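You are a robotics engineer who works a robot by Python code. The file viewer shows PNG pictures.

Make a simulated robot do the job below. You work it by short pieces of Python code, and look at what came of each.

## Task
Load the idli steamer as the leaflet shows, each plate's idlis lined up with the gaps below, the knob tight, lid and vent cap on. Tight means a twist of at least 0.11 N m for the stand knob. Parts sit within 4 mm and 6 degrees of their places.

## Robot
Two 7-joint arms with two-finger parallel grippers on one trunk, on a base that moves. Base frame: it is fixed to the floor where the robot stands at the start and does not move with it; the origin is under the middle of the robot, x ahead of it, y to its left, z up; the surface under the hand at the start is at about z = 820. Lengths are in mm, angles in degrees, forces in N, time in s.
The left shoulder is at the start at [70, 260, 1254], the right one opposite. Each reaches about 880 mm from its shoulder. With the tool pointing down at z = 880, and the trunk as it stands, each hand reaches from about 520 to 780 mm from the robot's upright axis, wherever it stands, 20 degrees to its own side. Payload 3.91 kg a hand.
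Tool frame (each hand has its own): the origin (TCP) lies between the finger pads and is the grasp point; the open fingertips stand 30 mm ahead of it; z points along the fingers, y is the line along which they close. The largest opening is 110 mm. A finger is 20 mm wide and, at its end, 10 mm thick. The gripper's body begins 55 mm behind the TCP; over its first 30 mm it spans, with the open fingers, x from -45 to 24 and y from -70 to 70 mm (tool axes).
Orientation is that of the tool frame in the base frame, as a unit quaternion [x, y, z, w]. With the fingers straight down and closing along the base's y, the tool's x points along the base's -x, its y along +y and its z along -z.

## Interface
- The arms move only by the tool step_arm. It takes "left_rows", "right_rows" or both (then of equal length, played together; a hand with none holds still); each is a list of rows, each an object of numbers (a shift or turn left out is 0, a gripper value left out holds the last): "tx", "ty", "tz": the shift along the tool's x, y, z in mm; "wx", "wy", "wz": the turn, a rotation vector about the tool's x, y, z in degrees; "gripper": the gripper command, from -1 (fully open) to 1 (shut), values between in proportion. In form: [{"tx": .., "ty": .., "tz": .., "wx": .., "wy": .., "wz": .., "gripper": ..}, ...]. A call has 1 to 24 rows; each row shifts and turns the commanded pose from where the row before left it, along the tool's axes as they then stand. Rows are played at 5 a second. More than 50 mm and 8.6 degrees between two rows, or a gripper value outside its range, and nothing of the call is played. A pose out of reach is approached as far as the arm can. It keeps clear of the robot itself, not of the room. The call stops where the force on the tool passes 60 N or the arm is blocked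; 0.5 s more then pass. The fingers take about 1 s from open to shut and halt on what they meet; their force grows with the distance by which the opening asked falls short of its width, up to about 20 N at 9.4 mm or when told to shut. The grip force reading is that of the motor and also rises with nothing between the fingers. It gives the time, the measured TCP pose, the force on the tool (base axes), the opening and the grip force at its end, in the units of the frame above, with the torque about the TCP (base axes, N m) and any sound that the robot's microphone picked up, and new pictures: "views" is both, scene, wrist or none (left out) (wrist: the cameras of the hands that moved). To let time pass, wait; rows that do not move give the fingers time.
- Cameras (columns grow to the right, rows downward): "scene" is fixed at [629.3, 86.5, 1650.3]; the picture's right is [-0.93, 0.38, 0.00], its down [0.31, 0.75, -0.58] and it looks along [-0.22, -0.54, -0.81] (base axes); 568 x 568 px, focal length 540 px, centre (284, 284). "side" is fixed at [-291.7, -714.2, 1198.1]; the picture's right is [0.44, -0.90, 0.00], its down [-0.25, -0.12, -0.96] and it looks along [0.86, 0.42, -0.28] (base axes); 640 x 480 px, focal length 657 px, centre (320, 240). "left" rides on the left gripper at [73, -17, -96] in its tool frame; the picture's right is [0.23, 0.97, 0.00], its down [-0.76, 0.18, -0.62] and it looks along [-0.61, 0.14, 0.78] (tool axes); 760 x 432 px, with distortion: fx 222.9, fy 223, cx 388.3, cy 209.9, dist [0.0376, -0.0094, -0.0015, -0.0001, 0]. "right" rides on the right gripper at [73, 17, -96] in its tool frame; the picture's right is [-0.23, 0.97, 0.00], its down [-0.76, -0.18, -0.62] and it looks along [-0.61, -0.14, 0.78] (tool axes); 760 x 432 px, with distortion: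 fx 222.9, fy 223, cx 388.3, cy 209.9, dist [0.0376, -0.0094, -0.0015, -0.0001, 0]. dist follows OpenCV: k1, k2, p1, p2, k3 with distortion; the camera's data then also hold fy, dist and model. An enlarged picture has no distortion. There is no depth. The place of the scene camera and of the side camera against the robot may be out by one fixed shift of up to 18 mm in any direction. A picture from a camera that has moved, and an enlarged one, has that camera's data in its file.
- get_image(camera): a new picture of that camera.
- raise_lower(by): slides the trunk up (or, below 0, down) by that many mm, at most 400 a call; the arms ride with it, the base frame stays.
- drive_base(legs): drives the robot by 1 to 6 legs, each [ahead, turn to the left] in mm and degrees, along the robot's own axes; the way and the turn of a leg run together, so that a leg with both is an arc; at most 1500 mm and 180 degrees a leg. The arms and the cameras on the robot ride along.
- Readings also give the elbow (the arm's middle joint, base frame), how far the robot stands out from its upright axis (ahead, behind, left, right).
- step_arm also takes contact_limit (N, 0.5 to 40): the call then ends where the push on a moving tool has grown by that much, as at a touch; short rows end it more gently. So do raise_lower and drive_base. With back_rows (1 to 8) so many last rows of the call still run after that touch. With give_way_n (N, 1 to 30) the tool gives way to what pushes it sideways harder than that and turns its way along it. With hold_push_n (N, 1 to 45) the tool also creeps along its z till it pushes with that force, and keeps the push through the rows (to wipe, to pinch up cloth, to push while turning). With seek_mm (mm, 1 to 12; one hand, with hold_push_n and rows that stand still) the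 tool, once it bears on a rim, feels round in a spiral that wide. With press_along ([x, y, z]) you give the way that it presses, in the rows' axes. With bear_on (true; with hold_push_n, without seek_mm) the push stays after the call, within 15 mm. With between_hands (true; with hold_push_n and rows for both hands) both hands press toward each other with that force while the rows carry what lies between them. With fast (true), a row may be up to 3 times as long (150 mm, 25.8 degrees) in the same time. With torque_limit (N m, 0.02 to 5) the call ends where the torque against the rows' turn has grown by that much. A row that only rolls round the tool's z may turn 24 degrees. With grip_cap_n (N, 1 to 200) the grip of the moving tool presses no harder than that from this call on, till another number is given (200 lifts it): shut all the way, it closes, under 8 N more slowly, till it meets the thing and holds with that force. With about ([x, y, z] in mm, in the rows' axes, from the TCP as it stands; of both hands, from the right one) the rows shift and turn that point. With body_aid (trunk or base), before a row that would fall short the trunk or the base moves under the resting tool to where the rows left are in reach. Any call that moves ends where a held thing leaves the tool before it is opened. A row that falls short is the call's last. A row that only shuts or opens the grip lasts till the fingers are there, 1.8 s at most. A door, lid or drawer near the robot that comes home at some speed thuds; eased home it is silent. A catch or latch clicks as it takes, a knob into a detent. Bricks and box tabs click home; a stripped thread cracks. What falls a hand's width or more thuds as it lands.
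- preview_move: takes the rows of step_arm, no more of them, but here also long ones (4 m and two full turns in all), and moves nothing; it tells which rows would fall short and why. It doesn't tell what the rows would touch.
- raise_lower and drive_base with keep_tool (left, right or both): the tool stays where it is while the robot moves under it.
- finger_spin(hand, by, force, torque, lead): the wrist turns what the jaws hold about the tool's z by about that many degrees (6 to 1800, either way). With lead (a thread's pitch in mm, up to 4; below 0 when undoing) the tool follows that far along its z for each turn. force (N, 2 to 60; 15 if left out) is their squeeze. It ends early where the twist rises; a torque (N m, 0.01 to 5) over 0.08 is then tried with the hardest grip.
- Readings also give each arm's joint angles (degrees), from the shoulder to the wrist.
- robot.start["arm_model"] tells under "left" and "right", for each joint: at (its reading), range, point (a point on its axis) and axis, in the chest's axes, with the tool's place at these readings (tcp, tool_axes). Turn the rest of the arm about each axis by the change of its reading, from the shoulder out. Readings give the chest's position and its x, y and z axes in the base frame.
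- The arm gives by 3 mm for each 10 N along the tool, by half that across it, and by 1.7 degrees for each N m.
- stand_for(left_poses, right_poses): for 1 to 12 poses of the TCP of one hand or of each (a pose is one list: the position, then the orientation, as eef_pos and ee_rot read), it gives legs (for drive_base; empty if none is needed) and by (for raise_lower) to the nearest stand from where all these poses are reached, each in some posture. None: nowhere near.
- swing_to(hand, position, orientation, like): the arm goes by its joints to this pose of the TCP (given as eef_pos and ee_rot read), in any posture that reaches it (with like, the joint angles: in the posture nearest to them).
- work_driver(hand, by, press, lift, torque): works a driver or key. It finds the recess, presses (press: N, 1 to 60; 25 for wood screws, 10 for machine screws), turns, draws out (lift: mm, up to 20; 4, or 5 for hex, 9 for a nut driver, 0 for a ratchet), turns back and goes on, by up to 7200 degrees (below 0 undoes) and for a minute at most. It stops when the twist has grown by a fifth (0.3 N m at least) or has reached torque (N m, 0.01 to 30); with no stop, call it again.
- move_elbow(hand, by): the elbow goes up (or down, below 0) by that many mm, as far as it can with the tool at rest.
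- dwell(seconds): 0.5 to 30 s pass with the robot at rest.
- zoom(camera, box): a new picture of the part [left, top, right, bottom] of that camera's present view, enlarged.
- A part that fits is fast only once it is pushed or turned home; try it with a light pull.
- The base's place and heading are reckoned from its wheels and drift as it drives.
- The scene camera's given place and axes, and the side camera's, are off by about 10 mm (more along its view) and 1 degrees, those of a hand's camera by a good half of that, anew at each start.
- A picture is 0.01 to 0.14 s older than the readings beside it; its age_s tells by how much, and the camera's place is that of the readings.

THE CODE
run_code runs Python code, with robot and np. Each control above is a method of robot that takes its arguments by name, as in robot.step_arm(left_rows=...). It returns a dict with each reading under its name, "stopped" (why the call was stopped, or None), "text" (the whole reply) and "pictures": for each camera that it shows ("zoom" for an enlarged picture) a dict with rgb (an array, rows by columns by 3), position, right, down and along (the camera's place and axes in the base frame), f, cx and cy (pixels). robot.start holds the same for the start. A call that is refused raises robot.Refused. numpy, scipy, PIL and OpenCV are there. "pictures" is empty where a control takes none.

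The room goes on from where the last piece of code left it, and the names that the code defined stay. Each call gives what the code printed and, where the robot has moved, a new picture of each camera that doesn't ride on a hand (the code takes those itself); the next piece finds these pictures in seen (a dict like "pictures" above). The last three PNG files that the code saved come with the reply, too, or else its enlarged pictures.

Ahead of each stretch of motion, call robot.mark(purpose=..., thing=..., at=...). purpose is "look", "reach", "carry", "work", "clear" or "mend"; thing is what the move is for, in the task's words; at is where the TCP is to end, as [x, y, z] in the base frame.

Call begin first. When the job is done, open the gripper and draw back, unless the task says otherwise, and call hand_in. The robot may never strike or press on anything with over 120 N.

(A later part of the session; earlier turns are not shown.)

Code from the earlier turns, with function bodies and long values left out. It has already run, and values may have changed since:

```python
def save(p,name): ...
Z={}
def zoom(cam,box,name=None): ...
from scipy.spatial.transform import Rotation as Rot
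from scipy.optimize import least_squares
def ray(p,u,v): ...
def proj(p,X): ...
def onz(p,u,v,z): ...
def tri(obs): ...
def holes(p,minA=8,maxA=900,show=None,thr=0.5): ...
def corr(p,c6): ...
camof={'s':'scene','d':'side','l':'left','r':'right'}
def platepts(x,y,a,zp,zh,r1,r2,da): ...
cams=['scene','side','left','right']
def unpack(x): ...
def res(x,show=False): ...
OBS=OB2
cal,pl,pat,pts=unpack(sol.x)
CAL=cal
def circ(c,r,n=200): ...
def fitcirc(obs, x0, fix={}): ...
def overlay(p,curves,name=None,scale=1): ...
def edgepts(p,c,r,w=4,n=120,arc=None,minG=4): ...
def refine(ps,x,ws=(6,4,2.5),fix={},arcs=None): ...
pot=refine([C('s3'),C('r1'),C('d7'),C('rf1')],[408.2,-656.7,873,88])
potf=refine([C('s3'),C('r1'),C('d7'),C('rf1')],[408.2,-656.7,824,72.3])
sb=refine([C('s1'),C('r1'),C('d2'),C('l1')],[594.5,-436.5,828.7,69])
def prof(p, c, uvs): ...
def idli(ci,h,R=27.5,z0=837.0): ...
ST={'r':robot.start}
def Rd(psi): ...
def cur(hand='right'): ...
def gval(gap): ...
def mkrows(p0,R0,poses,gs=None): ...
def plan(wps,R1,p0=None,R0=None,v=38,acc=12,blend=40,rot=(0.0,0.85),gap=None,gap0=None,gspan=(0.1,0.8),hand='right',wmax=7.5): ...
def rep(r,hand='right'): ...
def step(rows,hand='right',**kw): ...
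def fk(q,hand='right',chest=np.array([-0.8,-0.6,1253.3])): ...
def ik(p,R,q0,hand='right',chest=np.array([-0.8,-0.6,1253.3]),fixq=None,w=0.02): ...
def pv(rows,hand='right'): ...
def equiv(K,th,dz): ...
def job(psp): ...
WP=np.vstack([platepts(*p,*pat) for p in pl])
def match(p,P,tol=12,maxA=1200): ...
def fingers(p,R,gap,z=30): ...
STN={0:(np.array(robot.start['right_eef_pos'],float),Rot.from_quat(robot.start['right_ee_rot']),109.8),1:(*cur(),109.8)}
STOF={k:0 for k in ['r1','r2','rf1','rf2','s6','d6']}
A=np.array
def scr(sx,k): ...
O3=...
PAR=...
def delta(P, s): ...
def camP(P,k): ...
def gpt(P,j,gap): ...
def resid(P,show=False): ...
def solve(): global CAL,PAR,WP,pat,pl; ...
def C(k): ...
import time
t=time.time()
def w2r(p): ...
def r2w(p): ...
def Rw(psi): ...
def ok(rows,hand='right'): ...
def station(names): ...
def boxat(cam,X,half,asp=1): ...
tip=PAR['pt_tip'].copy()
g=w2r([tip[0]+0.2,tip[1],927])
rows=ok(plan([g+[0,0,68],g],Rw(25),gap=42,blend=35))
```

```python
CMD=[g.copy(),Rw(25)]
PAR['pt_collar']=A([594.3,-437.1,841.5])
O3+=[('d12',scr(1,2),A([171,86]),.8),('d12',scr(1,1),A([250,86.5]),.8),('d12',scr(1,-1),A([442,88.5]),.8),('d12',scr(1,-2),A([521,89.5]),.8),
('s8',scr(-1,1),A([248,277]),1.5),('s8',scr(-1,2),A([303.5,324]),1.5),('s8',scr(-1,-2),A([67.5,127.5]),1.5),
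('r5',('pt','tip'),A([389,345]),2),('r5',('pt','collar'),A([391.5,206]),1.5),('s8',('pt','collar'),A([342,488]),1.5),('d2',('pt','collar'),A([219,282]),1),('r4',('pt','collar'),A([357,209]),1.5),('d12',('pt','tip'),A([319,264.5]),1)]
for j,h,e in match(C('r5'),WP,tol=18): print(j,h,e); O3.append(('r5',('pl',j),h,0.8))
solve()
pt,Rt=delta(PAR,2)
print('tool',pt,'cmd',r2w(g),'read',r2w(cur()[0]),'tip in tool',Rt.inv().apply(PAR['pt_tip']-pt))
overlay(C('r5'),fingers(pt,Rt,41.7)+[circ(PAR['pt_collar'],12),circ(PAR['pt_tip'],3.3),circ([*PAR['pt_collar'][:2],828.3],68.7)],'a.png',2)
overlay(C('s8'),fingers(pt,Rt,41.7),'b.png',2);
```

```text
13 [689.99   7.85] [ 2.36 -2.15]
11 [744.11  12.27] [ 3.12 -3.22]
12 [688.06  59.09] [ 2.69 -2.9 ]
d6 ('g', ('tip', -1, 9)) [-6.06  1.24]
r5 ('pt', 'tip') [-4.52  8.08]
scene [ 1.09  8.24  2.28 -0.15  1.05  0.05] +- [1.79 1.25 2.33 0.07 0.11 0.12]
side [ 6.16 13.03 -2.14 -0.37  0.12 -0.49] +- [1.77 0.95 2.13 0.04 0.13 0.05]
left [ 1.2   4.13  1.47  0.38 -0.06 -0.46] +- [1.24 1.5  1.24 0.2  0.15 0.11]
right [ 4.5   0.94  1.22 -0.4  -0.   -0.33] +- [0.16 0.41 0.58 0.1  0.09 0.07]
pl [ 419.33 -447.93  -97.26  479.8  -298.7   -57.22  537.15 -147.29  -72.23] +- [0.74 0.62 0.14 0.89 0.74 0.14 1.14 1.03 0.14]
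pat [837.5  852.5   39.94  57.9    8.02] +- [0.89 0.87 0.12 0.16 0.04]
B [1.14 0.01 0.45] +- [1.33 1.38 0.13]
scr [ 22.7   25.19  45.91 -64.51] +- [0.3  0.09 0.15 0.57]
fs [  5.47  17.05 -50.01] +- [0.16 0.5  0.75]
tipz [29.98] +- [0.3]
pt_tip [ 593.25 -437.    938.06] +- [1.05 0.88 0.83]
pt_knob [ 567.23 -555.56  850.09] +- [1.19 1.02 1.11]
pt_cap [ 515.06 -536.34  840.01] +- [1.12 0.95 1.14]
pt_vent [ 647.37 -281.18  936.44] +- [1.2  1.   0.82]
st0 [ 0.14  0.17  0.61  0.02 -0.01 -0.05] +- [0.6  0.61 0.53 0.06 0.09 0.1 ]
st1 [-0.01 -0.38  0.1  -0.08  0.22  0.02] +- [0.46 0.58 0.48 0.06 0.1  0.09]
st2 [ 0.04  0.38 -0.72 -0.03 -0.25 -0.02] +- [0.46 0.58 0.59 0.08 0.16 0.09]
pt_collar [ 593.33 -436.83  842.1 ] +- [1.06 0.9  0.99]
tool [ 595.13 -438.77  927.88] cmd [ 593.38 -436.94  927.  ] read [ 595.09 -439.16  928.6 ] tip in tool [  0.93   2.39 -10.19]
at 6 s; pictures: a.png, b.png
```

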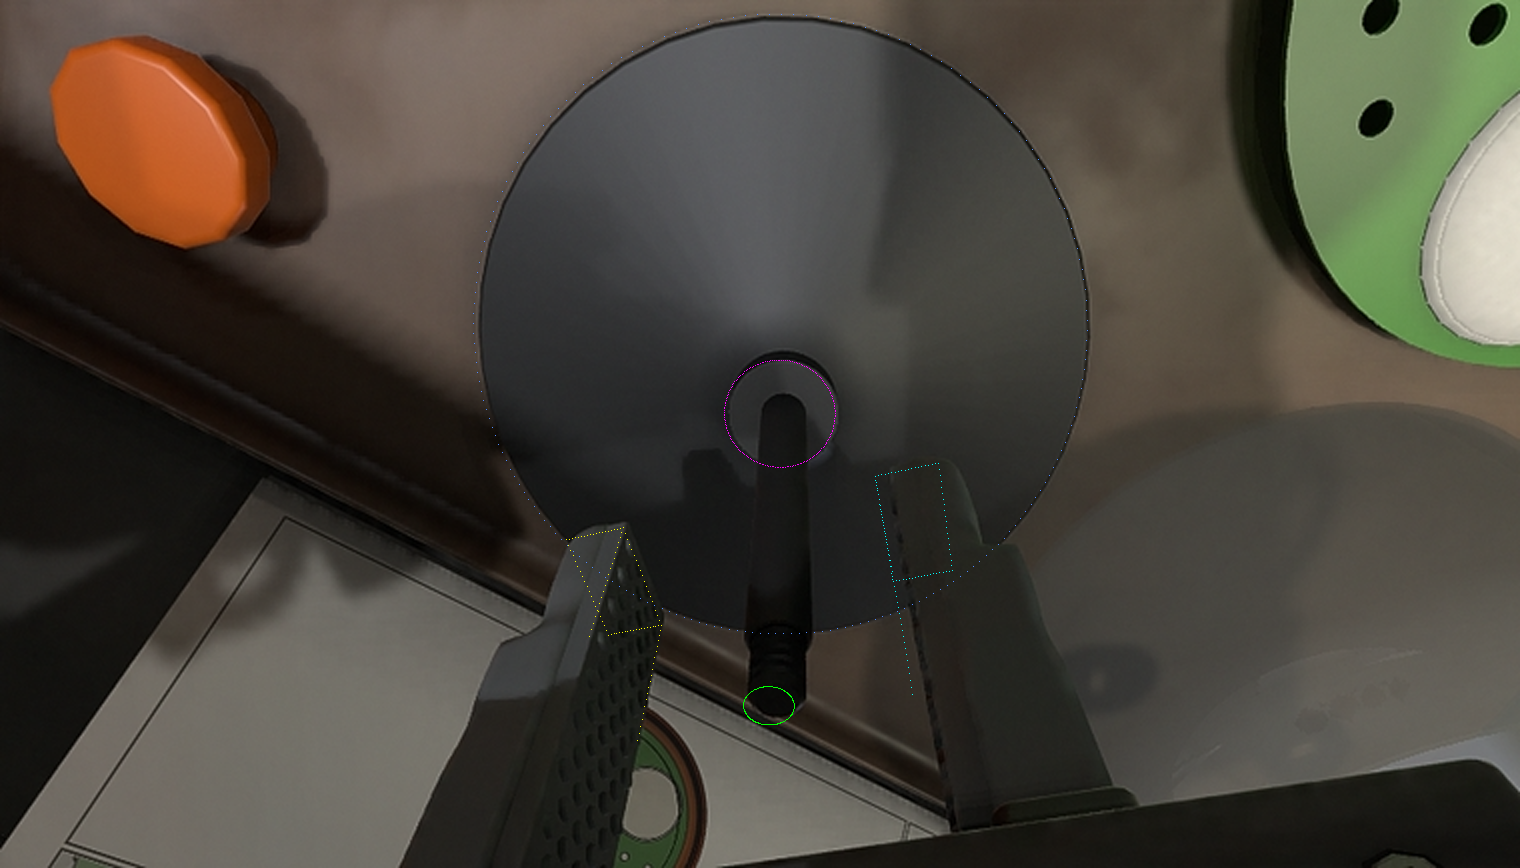

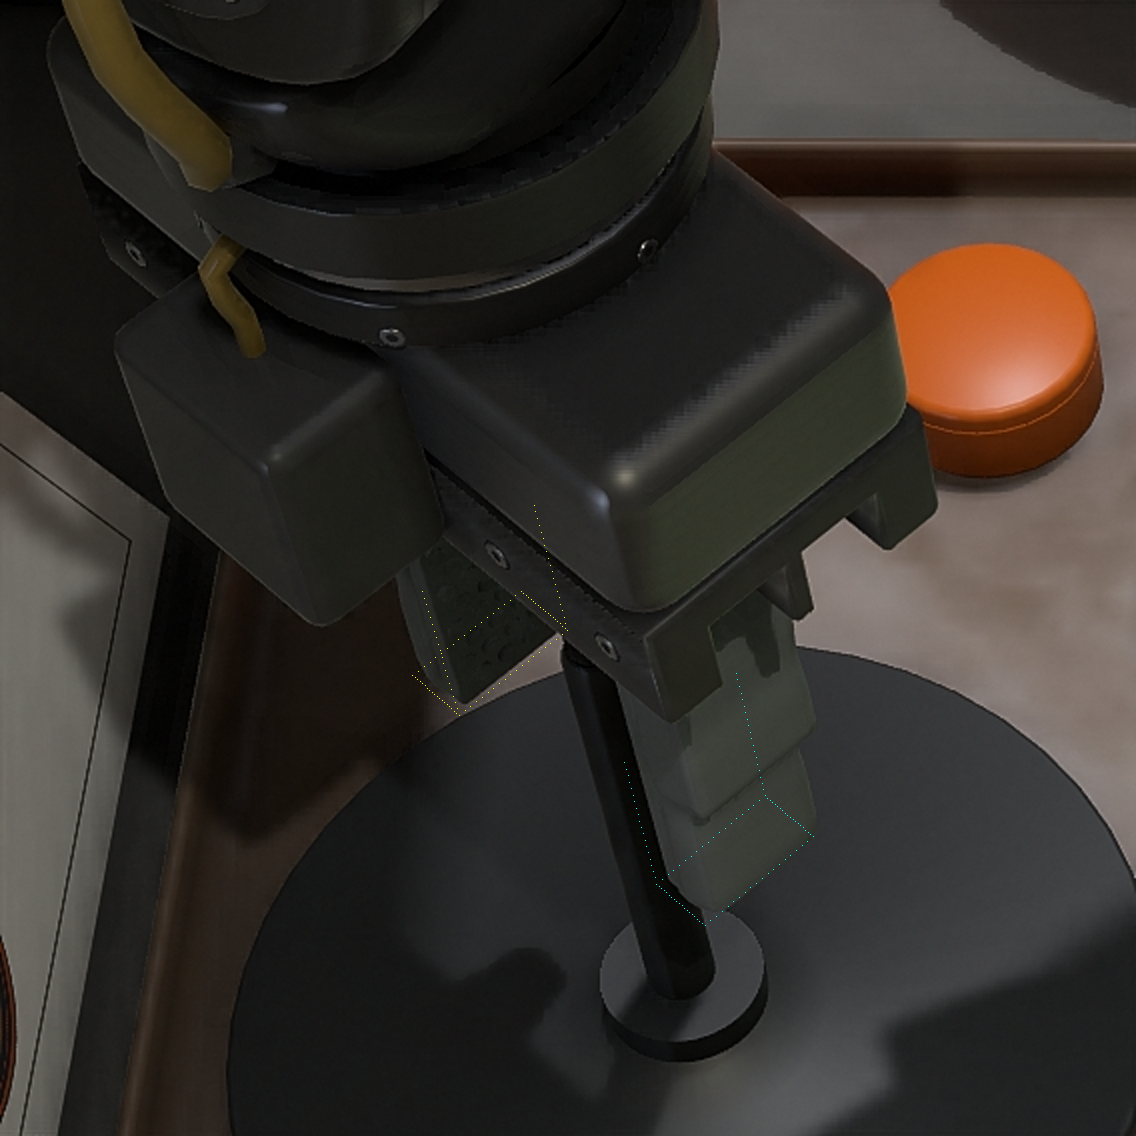

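```python
import inspect
O3=[o if not(o[0]=='r5' and o[1]==('pt','tip')) else ('r5',('pt','tip'),A([388,349]),2.5) for o in O3]
O3=[o for o in O3 if not(o[0]=='d6' and o[1]==('g',('tip',-1,9)))]
SIG=A([1.3,1.3,1.0,.1,.1,.1])
def resid(P,show=False):
    W=np.vstack([platepts(*p,*P['pat']) for p in P['pl'].reshape(3,3)])
    by={}
    for o in O3: by.setdefault(o[0],[]).append(o)
    r=[]
    for k,L in by.items():
        c=camP(P,k); X=[]
        if k in STOF: pt,Rt=delta(P,STOF[k]); Rt=Rt.as_matrix()
        for _,(ty,j),uv,s in L:
            X.append(W[j] if ty=='pl' else P['pt_'+j] if ty=='pt' else j if ty=='fix' else pt+Rt@gpt(P,j,STN[STOF[k]][2]))
        e=proj(c,A(X))-A([o[2] for o in L]); en=e/A([o[3] for o in L])[:,None]
        if show:
            for o,a,b in zip(L,e,en):
                if np.abs(b).max()>1.7: print(k,o[1],a)
        r.append(en.ravel())
    for c in cams: r.append(P[c]/([10,10,14,.7,.7,.7] if c in('scene','side') else [3,3,4,.4,.4,.4]))
    for s in STN: r.append(P['st%d'%s]/SIG)
    r.append(P['B']/[4,4,.5]); r.append((P['tipz']-30)/0.3)
    return np.concatenate(r)
solve()
pt,Rt=delta(PAR,2); off=Rt.inv().apply(PAR['pt_tip']-pt); print('tool',pt,'tip in tool',off,'collar in tool',Rt.inv().apply(PAR['pt_collar']-pt))
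pot=refine([C('s3'),C('r1'),C('d7'),C('rf1')],pot[0]); print(pot)
potf=refine([C('s3'),C('r1'),C('d7'),C('rf1')],potf[0]); print(potf)
sb=refine([C('s1'),C('r1'),C('d2'),C('r5')],sb[0]); print(sb)
```

```text
r5 ('pt', 'tip') [-3.75  4.3 ]
scene [ 0.99  8.42  1.8  -0.15  1.04  0.04] +- [1.95 1.44 2.6  0.07 0.11 0.12]
side [ 6.08 12.67 -1.9  -0.38  0.11 -0.49] +- [2.14 1.11 2.95 0.04 0.13 0.05]
left [ 1.45  4.34  1.48  0.35 -0.05 -0.47] +- [1.29 1.44 1.42 0.2  0.15 0.12]
right [ 4.51  1.03  1.13 -0.4  -0.01 -0.33] +- [0.16 0.43 0.65 0.1  0.09 0.07]
pl [ 419.73 -447.61  -97.25  480.18 -298.36  -57.22  537.52 -146.93  -72.23] +- [1.24 1.13 0.15 1.27 1.03 0.14 1.4  1.16 0.14]
pat [837.6  852.6   39.94  57.91   8.02] +- [1.1  1.08 0.14 0.19 0.04]
B [1.44 0.27 0.45] +- [1.72 1.73 0.14]
scr [ 22.67  25.2   45.92 -64.63] +- [0.3  0.11 0.17 0.63]
fs [  5.47  17.08 -50.15] +- [0.16 0.52 0.78]
tipz [29.99] +- [0.3]
pt_tip [ 593.75 -436.71  938.19] +- [1.45 1.26 0.99]
pt_knob [ 567.67 -555.26  850.18] +- [1.6  1.51 1.28]
pt_cap [ 515.5  -536.04  840.09] +- [1.53 1.44 1.31]
pt_vent [ 647.77 -280.83  936.55] +- [1.54 1.21 0.99]
st0 [ 0.54  0.5   0.69  0.03 -0.01 -0.04] +- [1.23 1.24 0.72 0.06 0.09 0.1 ]
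st1 [ 0.03 -0.36  0.14 -0.07  0.22  0.02] +- [0.92 0.98 0.69 0.06 0.1  0.09]
st2 [ 0.11  0.4  -0.74 -0.02 -0.23 -0.02] +- [0.93 0.99 0.8  0.08 0.15 0.09]
pt_collar [ 593.75 -436.5   842.18] +- [1.47 1.28 1.18]
tool [ 595.55 -438.44  927.86] tip in tool [  0.88   2.32 -10.34] collar in tool [ 0.93  2.65 85.67]
(array([ 408.88, -657.17,  873.48,   87.34]), 417, 0.08513941335080233)
(array([ 408.91, -657.21,  824.51,   72.33]), 283, 0.021527406204839394)
(array([ 594.  , -436.64,  829.18,   68.77]), 363, 0.27122034003789963)
at 6 s; pictures: none, as the robot has not moved
```

```python
def track(rows):
    p,R=CMD
    for w in rows:
        p=p+R.apply([w.get('tx',0),w.get('ty',0),w.get('tz',0)]); R=R*Rot.from_rotvec([w.get('wx',0),w.get('wy',0),w.get('wz',0)],degrees=True)
    CMD[0],CMD[1]=p,R
def go(rows,**kw):
    r=step(rows,**kw)
    if r['stopped']: CMD[0],CMD[1]=cur()
    else: track(rows)
    print('   read-cmd',cur()[0]-CMD[0])
    return r
r=go([dict(tx=0.9,ty=2.3,gripper=gval(20)),dict(gripper=1)])
print(r['text'])
```

```text
t 6.8 pos [ 590.6 -441.1  927.5] rpy [ 0.02  0.11 24.71] gap 9.6 grip 20.0 F [0.6, -0.1, 0.1] T [-0.04, 0.0, 0.02] stop None
   q [-13.1, 109.9, -8.8, 98.6, -64.8, 15.9, 102.9] elbow [373.9, -506.2, 1276.3] chest [0.1, 0.1, 1165.5] []
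   read-cmd [ 3.57 -1.24  0.5 ]
clock: 6.8
left_eef_pos: [444.9, 110.8, 1088.8]
left_ee_rot: [-0.214, 0.977, 0.0, 0.0]
left_wrist_force: [0.4, -0.1, -0.6]
left_ft_torque: [0.01, 0.01, -0.01]
left_finger_gap: 109.9
left_grip_force: 0.1
left_joint angles: [139.7, -15.5, -122.7, 89.6, -40.0, 47.7, -157.1]
left_elbow: [228.5, 253.0, 1428.5]
right_eef_pos: [590.6, -441.1, 927.5]
right_ee_rot: [-0.214, 0.977, 0.0, -0.001]
right_wrist_force: [0.6, -0.1, 0.1]
right_ft_torque: [-0.04, 0.0, 0.02]
right_finger_gap: 9.6
right_grip_force: 20.0
right_joint angles: [-13.1, 109.9, -8.8, 98.6, -64.8, 15.9, 102.9]
right_elbow: [373.9, -506.2, 1276.3]
right joints allow a turn about the tool's z of: [70.0, -300.0]
trunk travel left (down, up): [-675.0, 265.0]
robot x, y, heading: [1.0, 1.8, 24.8]
stands out: [501.0, 284.0, 330.0, 703.0]
chest position: [0.1, 0.1, 1165.5]
chest axes: [[0.9082, 0.4186, -0.0001], [-0.4186, 0.9082, 0.0002], [0.0002, -0.0001, 1.0]]
at 7 s; pictures: scene, side
```

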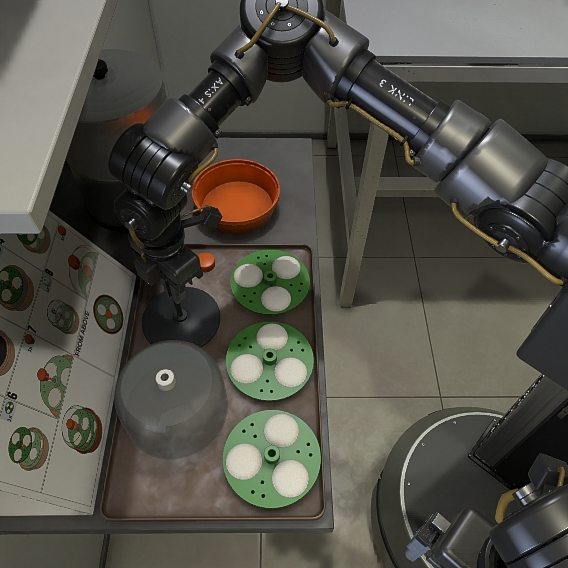

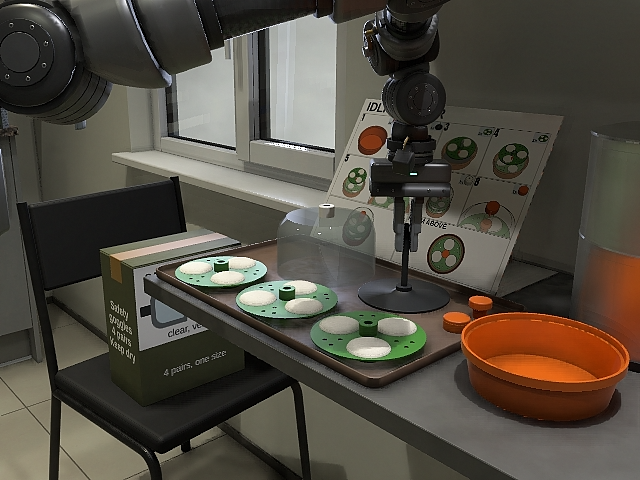

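```python
CMD=[pt+Rt.apply([0.9,2.3,0]),Rd(25)]
def go(rows,**kw):
    r=step(rows,**kw)
    if r['stopped']: CMD[0]=r2w(cur()[0]); CMD[1]=Rot.from_euler('z',PAR['B'][2],degrees=True)*cur()[1]
    else: track(rows)
    print('   cmd',CMD[0],'read-cmd',r2w(cur()[0])-CMD[0])
    return r
def mv(wps,psi,**kw): return ok(plan(wps,Rd(psi),p0=CMD[0],R0=CMD[1],**kw))
def mark(pu,th,at): robot.mark(purpose=pu,thing=th,at=[round(float(x),1) for x in w2r(at)])
POT=A([408.9,-657.2]); z0=CMD[0][2]
mark('carry','stand',[*POT,z0])
rows=mv([CMD[0]+[0,0,78],[*POT,z0+78],[*POT,z0+12]],52.6,v=34,acc=10,blend=32,rot=(0.15,0.8)); print(len(rows))
r=go(rows)
station(['r7','s9','d13'])
zoom('right',[200,10,560,260],'r7'); zoom('side',boxat('side',[*POT,940],110),'d13'); zoom('scene',boxat('scene',[*POT,915],75),'s9')
```

```text
16
t 11.1 pos [ 402.  -659.3  938.9] rpy [ 0.    0.   52.21] gap 9.6 grip 20.0 F [-0.3, -0.3, 0.0] T [0.01, -0.01, 0.0] stop None
   q [37.8, 124.3, -79.9, 92.7, -52.4, 24.9, 42.3] elbow [209.7, -551.5, 1315.2] chest [0.3, -1.2, 1164.5] []
   cmd [ 408.9  -657.2   939.85] read-cmd [-0.25  1.38 -0.95]
at 11 s; pictures: scene, side, r7.png, d13.png, s9.png
```

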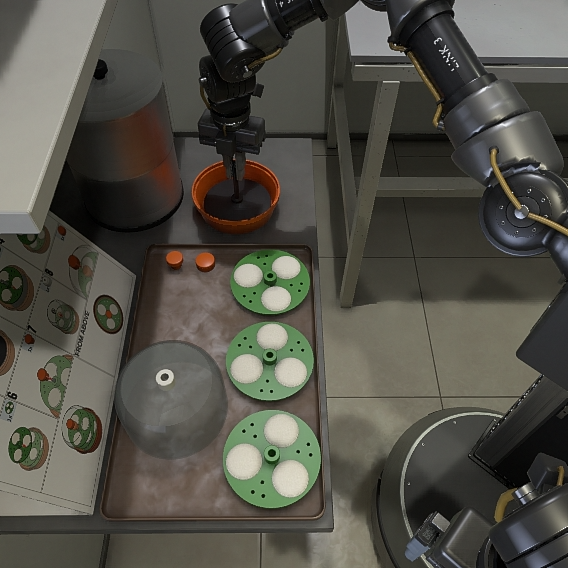

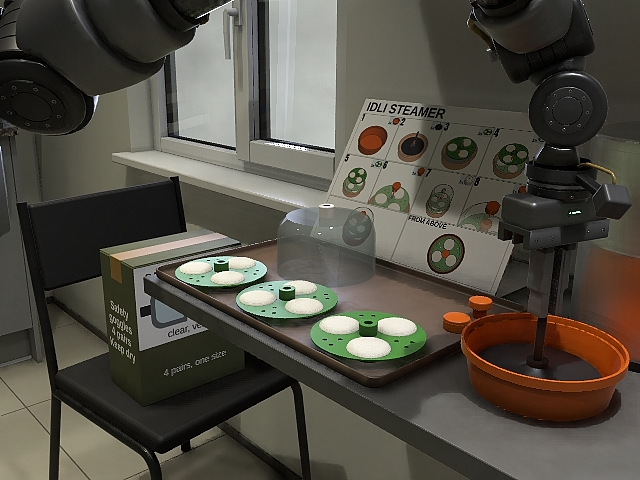

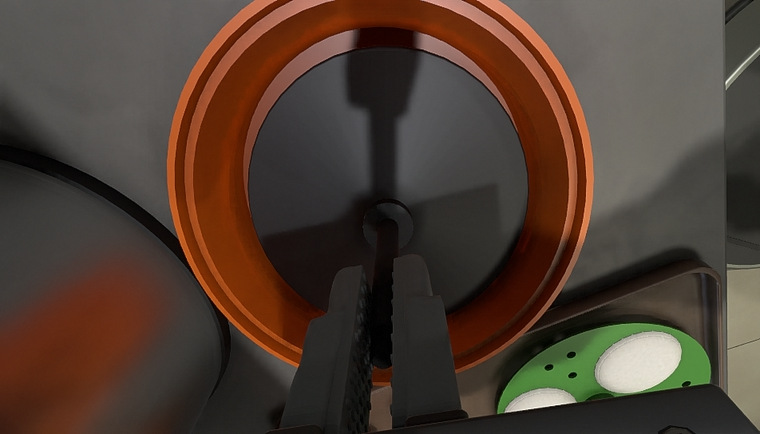

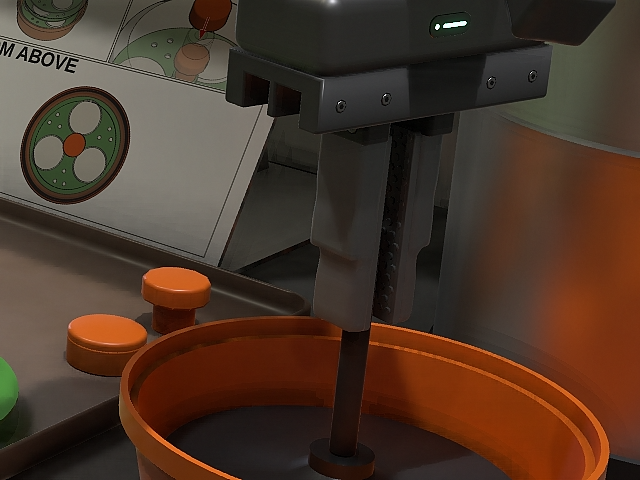

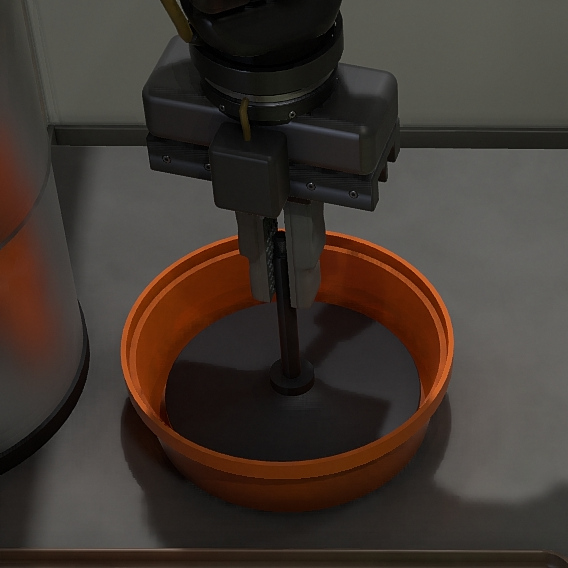

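```python
print('fixed cams base',refine([C('s9'),C('d13')],[*POT,841.2,68.75],fix={3:68.75},arcs=[(180,340),(-60,40)]))
print('fixed cams collar',refine([C('s9'),C('d13')],[*POT,854.2,12],fix={3:12},ws=(4,3,2)))
print('pot now',refine([C('s9'),C('d13')],pot[0]))
print('hand: pot',refine([C('r7')],pot[0],fix={3:87.34},ws=(8,4,2.5)),'floor',refine([C('r7')],potf[0],fix={3:72.33},ws=(8,4,2.5)))
print('hand: base',refine([C('r7')],[*POT,841.2,68.75],fix={3:68.75},ws=(8,4,2.5)))
O3+=[('d13',scr(1,2),A([341.5,106.5]),.8),('d13',scr(1,1),A([386.5,99.5]),.8),('d13',scr(1,-1),A([491.5,83]),.8),('d13',scr(1,-2),A([533,76.5]),.8),
('s9',scr(-1,1),A([311.5,187]),1.),('s9',scr(-1,2),A([353,194.5]),1.),('s9',scr(-1,-2),A([165.5,159.5]),1.)]
for j,h,e in match(C('r7'),WP,tol=8): print(j,h,e); O3.append(('r7',('pl',j),h,0.8))
solve(); print(delta(PAR,3)[0],CMD[0])
```

```text
fixed cams base (array([ 408.98, -653.68,  840.3 ,   68.75]), 216, 0.16906039215501067)
fixed cams collar (array([ 408.8 , -654.06,  853.71,   12.  ]), 189, 0.14852918105622948)
pot now (array([ 410.17, -658.43,  873.27,   86.01]), 177, 0.24545122111349826)
hand: pot (array([ 409.36, -656.11,  868.52,   87.34]), 80, 0.1838906961519342) floor (array([ 407.1 , -654.83,  826.66,   72.33]), 76, 0.2618334677826013)
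hand: base (array([ 407.72, -657.54,  849.  ,   68.75]), 68, 0.272088715894256)
3 [571.33 354.95] [ 2.17 -2.77]
2 [549.06 367.53] [ 2.23 -2.77]
1 [572.47 375.36] [ 1.96 -2.79]
r5 ('pt', 'tip') [-3.58  4.73]
s9 ('g', ('scr', -1, 1)) [-2.31 -0.39]
scene [ 0.32  8.8   1.52 -0.12  1.08  0.06] +- [1.86 1.34 2.23 0.06 0.1  0.11]
side [ 5.53 12.82 -2.31 -0.37  0.16 -0.48] +- [2.   1.02 2.47 0.04 0.12 0.05]
left [ 1.53  4.46  1.45  0.34 -0.09 -0.44] +- [1.26 1.39 1.36 0.2  0.15 0.11]
right [ 4.55  0.78  1.05 -0.52 -0.06 -0.29] +- [0.15 0.41 0.6  0.11 0.09 0.07]
pl [ 419.64 -447.78  -97.31  480.26 -298.49  -57.26  537.74 -147.03  -72.26] +- [1.18 1.07 0.14 1.2  1.01 0.14 1.33 1.12 0.14]
pat [837.54 852.54  39.96  57.94   8.02] +- [0.91 0.9  0.12 0.16 0.04]
B [2.05 0.72 0.38] +- [1.68 1.68 0.14]
scr [ 22.89  25.21  45.91 -64.65] +- [0.25 0.09 0.15 0.61]
fs [  5.47  16.85 -49.81] +- [0.14 0.47 0.76]
tipz [29.99] +- [0.3]
pt_tip [ 593.77 -436.97  938.18] +- [1.35 1.2  0.88]
pt_knob [ 567.62 -555.57  850.15] +- [1.51 1.4  1.13]
pt_cap [ 515.43 -536.31  840.05] +- [1.46 1.34 1.15]
pt_vent [ 647.98 -281.03  936.51] +- [1.42 1.18 0.88]
st0 [ 0.34  0.41  0.73  0.07  0.08 -0.02] +- [1.17 1.14 0.64 0.06 0.11 0.09]
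st1 [-0.16 -0.24  0.14 -0.08  0.31  0.1 ] +- [0.84 0.88 0.57 0.07 0.11 0.12]
st2 [-0.1   0.41 -0.71 -0.04 -0.16 -0.  ] +- [0.81 0.79 0.63 0.08 0.14 0.09]
pt_collar [ 593.79 -436.77  842.13] +- [1.37 1.23 1.02]
st3 [ 0.49 -0.08 -0.09  0.1  -0.15 -0.17] +- [0.98 0.93 0.61 0.11 0.16 0.17]
[ 408.93 -655.96  938.81] [ 408.9  -657.2   939.85]
at 11 s; pictures: none, as the robot has not moved
```

```python
zoom('scene',boxat('scene',[*POT,880],48),'s10'); zoom('side',boxat('side',[*POT,872],90),'d14')
pot=refine([C('s3'),C('r1'),C('d7'),C('rf1')],pot[0]); print(pot)
print('pot now',refine([C('s10'),C('d14')],pot[0],ws=(2.5,2)))
b=refine([C('s10'),C('d14')],[409,-653.7,840.3,68.75],fix={3:68.75},arcs=[(180,340),(-60,40)],ws=(4,2.5)); print(b)
c=refine([C('s10'),C('d14')],[408.8,-654,853.7,12],fix={3:12},ws=(4,3,2)); print(c)
pt,Rt=delta(PAR,3)
cv=[circ(pot[0],pot[0][3]),circ(b[0],68.75),circ(c[0],12),np.linspace([*pt[:2],850],[*pt[:2],950],100)]+fingers(pt,Rt,10)
overlay(C('s10'),cv,'a.png',2); overlay(C('d14'),cv,'b.png',2); overlay(C('r7'),cv,'c.png',2);
```

```text
(array([ 408.67, -657.45,  873.45,   87.39]), 418, 0.09341745774584354)
pot now (array([ 408.68, -657.51,  873.43,   87.4 ]), 225, 0.1002290966384578)
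(array([ 408.74, -654.07,  840.27,   68.75]), 215, 0.17651885395160605)
(array([ 408.63, -654.36,  853.67,   12.  ]), 193, 0.14811275551200964)
at 11 s; pictures: a.png, b.png, c.png
```

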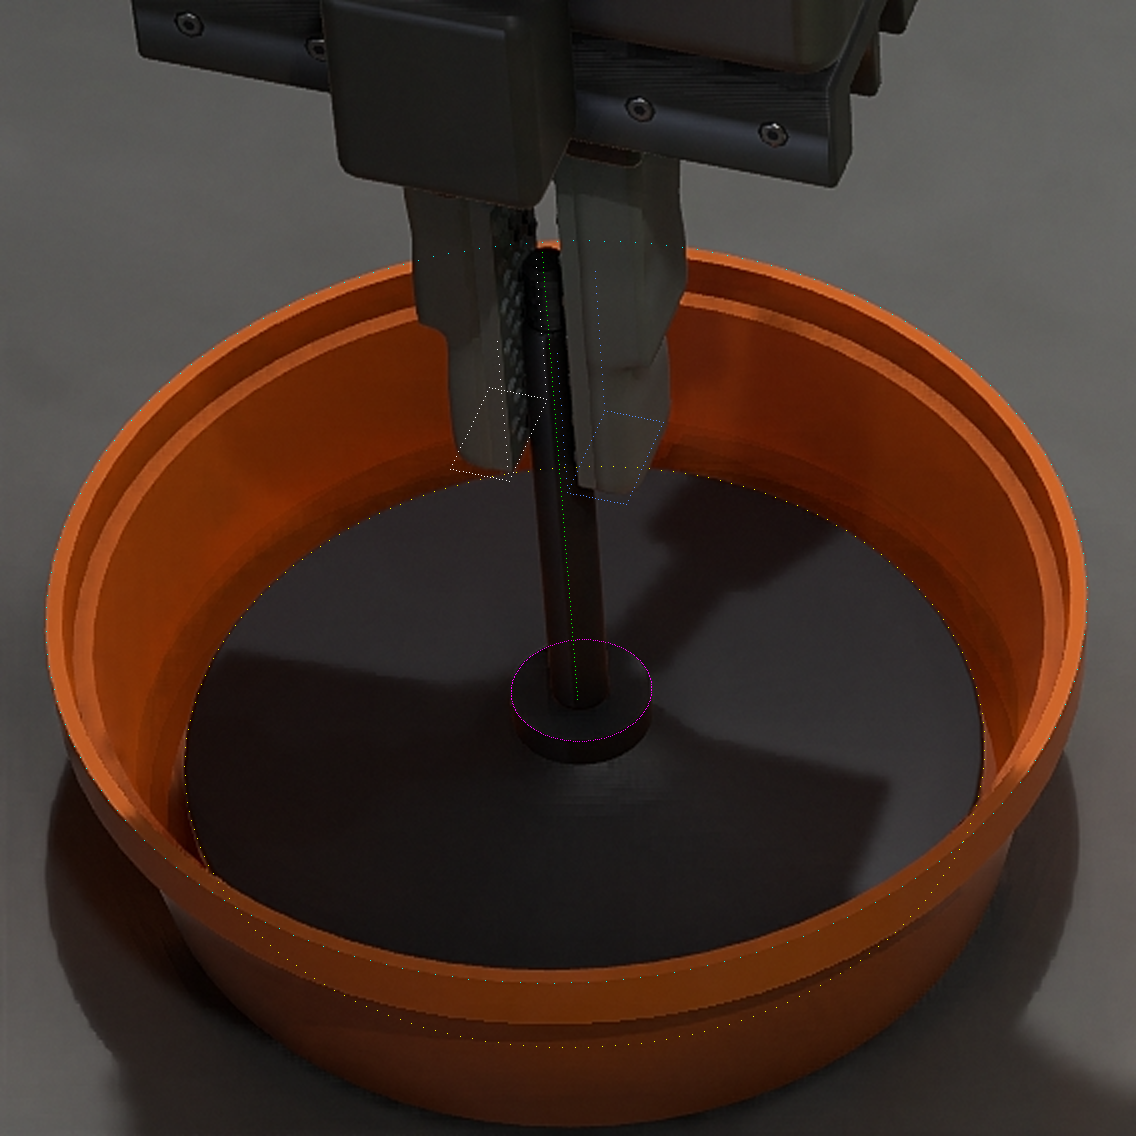

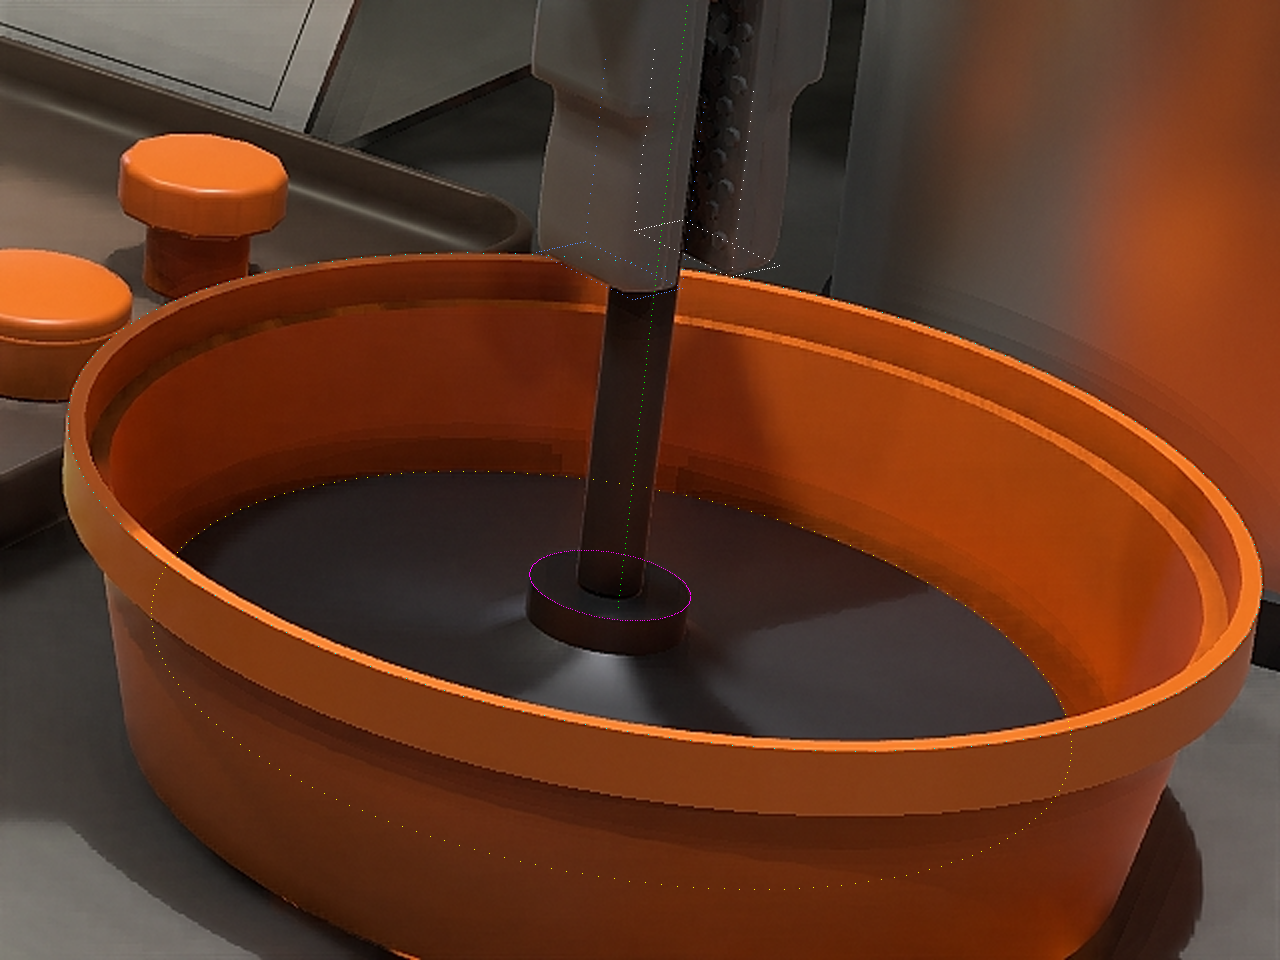

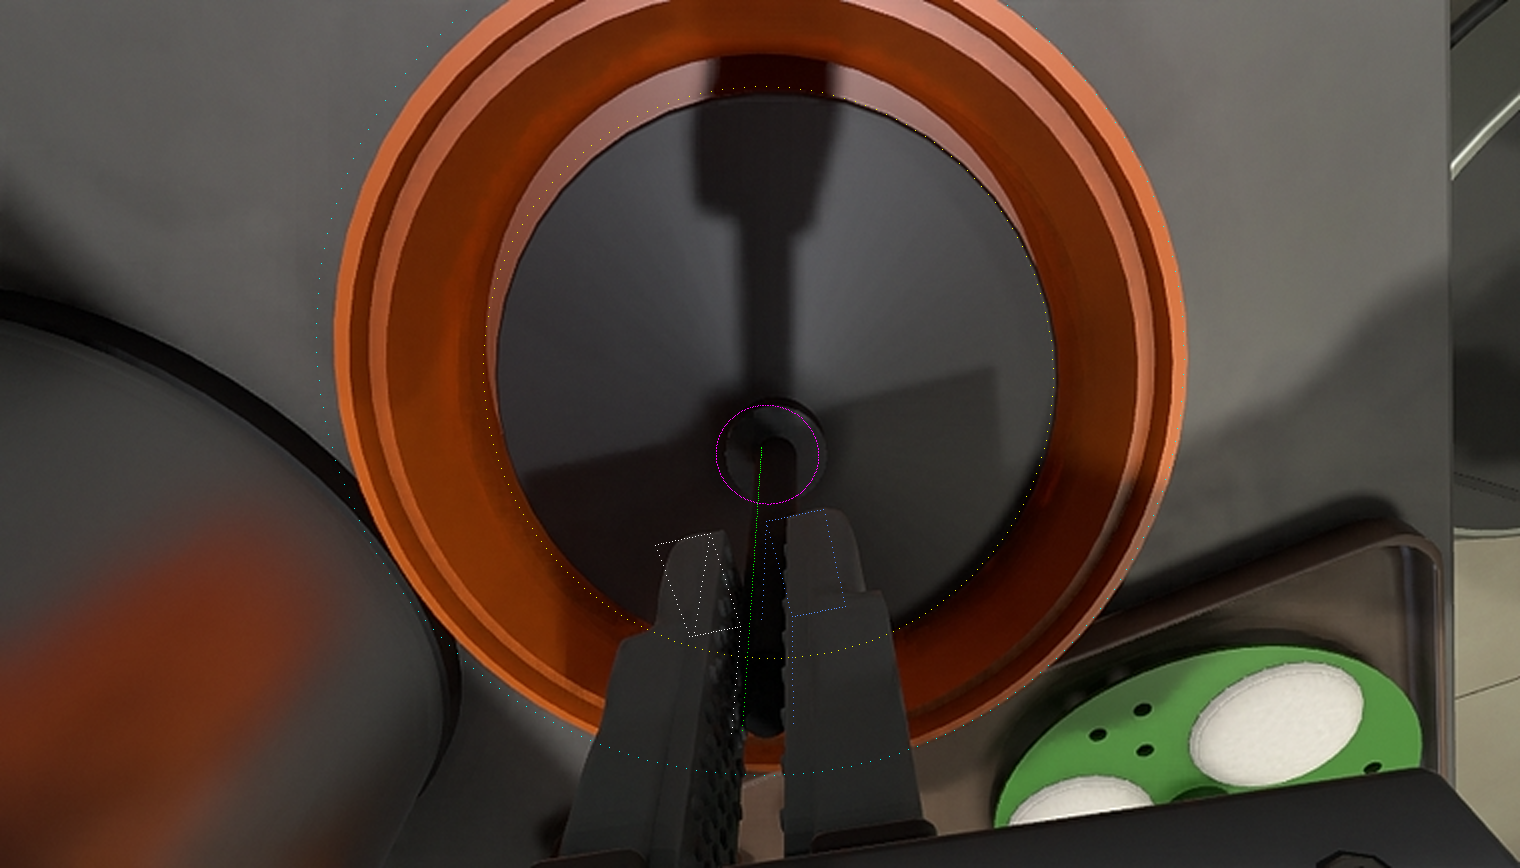

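```python
POT=pot[0][:2].copy()
def shift(d,n=1,**extra):
    t=CMD[1].inv().apply(A(d,float)/n); return [dict(tx=float(t[0]),ty=float(t[1]),tz=float(t[2]),**extra) for _ in range(n)]
rows=shift([0,-3.2,-6],2)+shift([0,0,-7.5],3)
r=go(rows,contact_limit=4)
print(r['text'].split('\n')[0])
zoom('scene',boxat('scene',[*POT,880],48),'s11'); zoom('side',boxat('side',[*POT,872],90),'d15')
b=refine([C('s11'),C('d15')],[*POT,829.3,68.75],fix={3:68.75},arcs=[(180,340),(-60,40)],ws=(4,2.5)); print(b)
c=refine([C('s11'),C('d15')],[*POT,842.3,12],fix={3:12},ws=(4,3,2)); print(c)
```

```text
t 12.4 pos [ 402.4 -662.2  928.6] rpy [-0.1   0.05 52.21] gap 9.6 grip 19.9 F [0.0, -1.3, 2.7] T [-0.03, -0.05, 0.01] stop None
   q [38.5, 123.2, -81.8, 91.9, -51.2, 24.1, 42.2] elbow [213.0, -555.7, 1309.5] chest [0.1, -0.5, 1163.6] []
   cmd [ 408.9  -660.4   926.35] read-cmd [-0.03  1.62  2.25]
clock: 12.4
(array([ 408.28, -657.25,  829.09,   68.75]), 215, 0.10349940466086593)
(array([ 408.18, -657.36,  842.42,   12.  ]), 191, 0.09929337363385216)
at 12 s; pictures: scene, side, s11.png, d15.png
```

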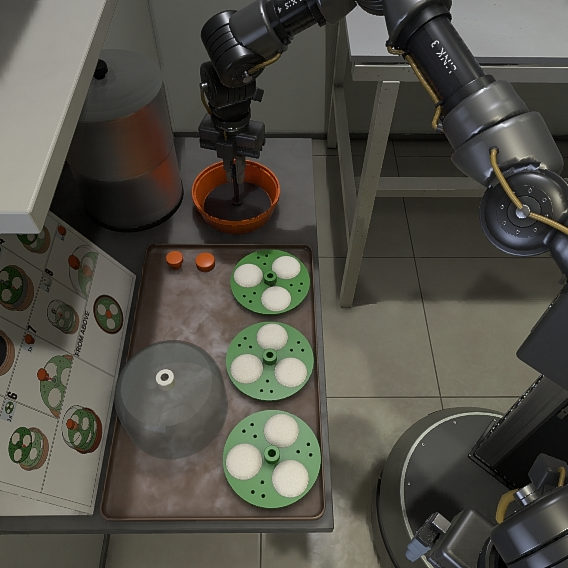

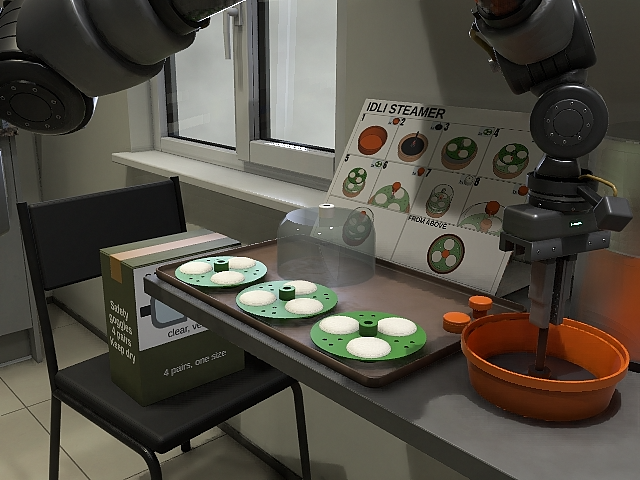

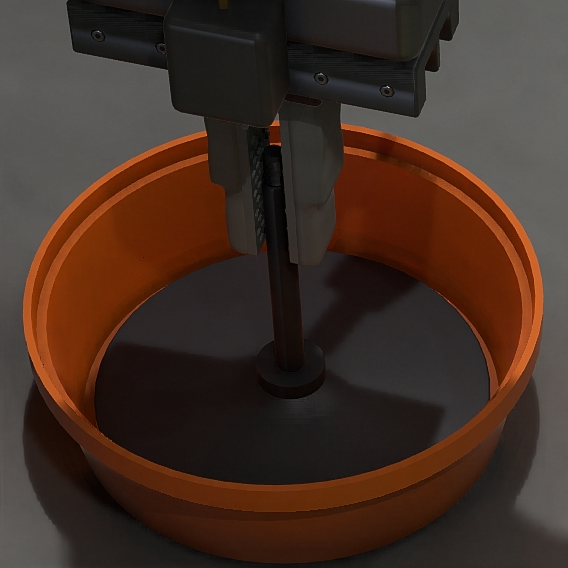

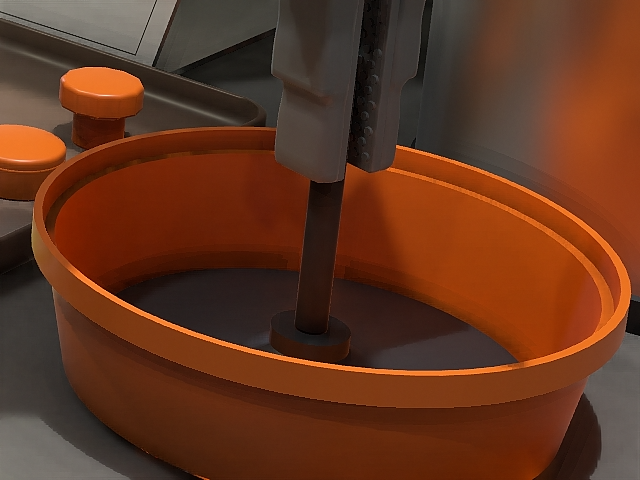

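```python
station(['r8','r9','s11','d16'])
zoom('right',[200,0,560,250],'r8'); zoom('right',[440,170,600,260],'r9'); zoom('side',boxat('side',[*POT,985],60),'d16')
Z['r0']=robot.get_image(camera='right')['pictures']['right']; STOF['r0']=4
print({a:b for a,b in Z['r8'].items() if a!='rgb'})
overlay(C('r0'),[circ(pot[0],pot[0][3]),circ(b[0],68.75),circ(c[0],12),WP]+fingers(*delta(PAR,4),10),'a.png',2);
```

```text
{'position': array([ 343.3, -710. , 1022.8]), 'right': array([-0.63,  0.78,  0.  ]), 'down': array([0.61, 0.49, 0.62]), 'along': array([ 0.48,  0.39, -0.78]), 'f': 396.8, 'cx': 393.9, 'cy': 362.8, 'age_s': 0.049}
at 12 s; pictures: r9.png, d16.png, a.png
```

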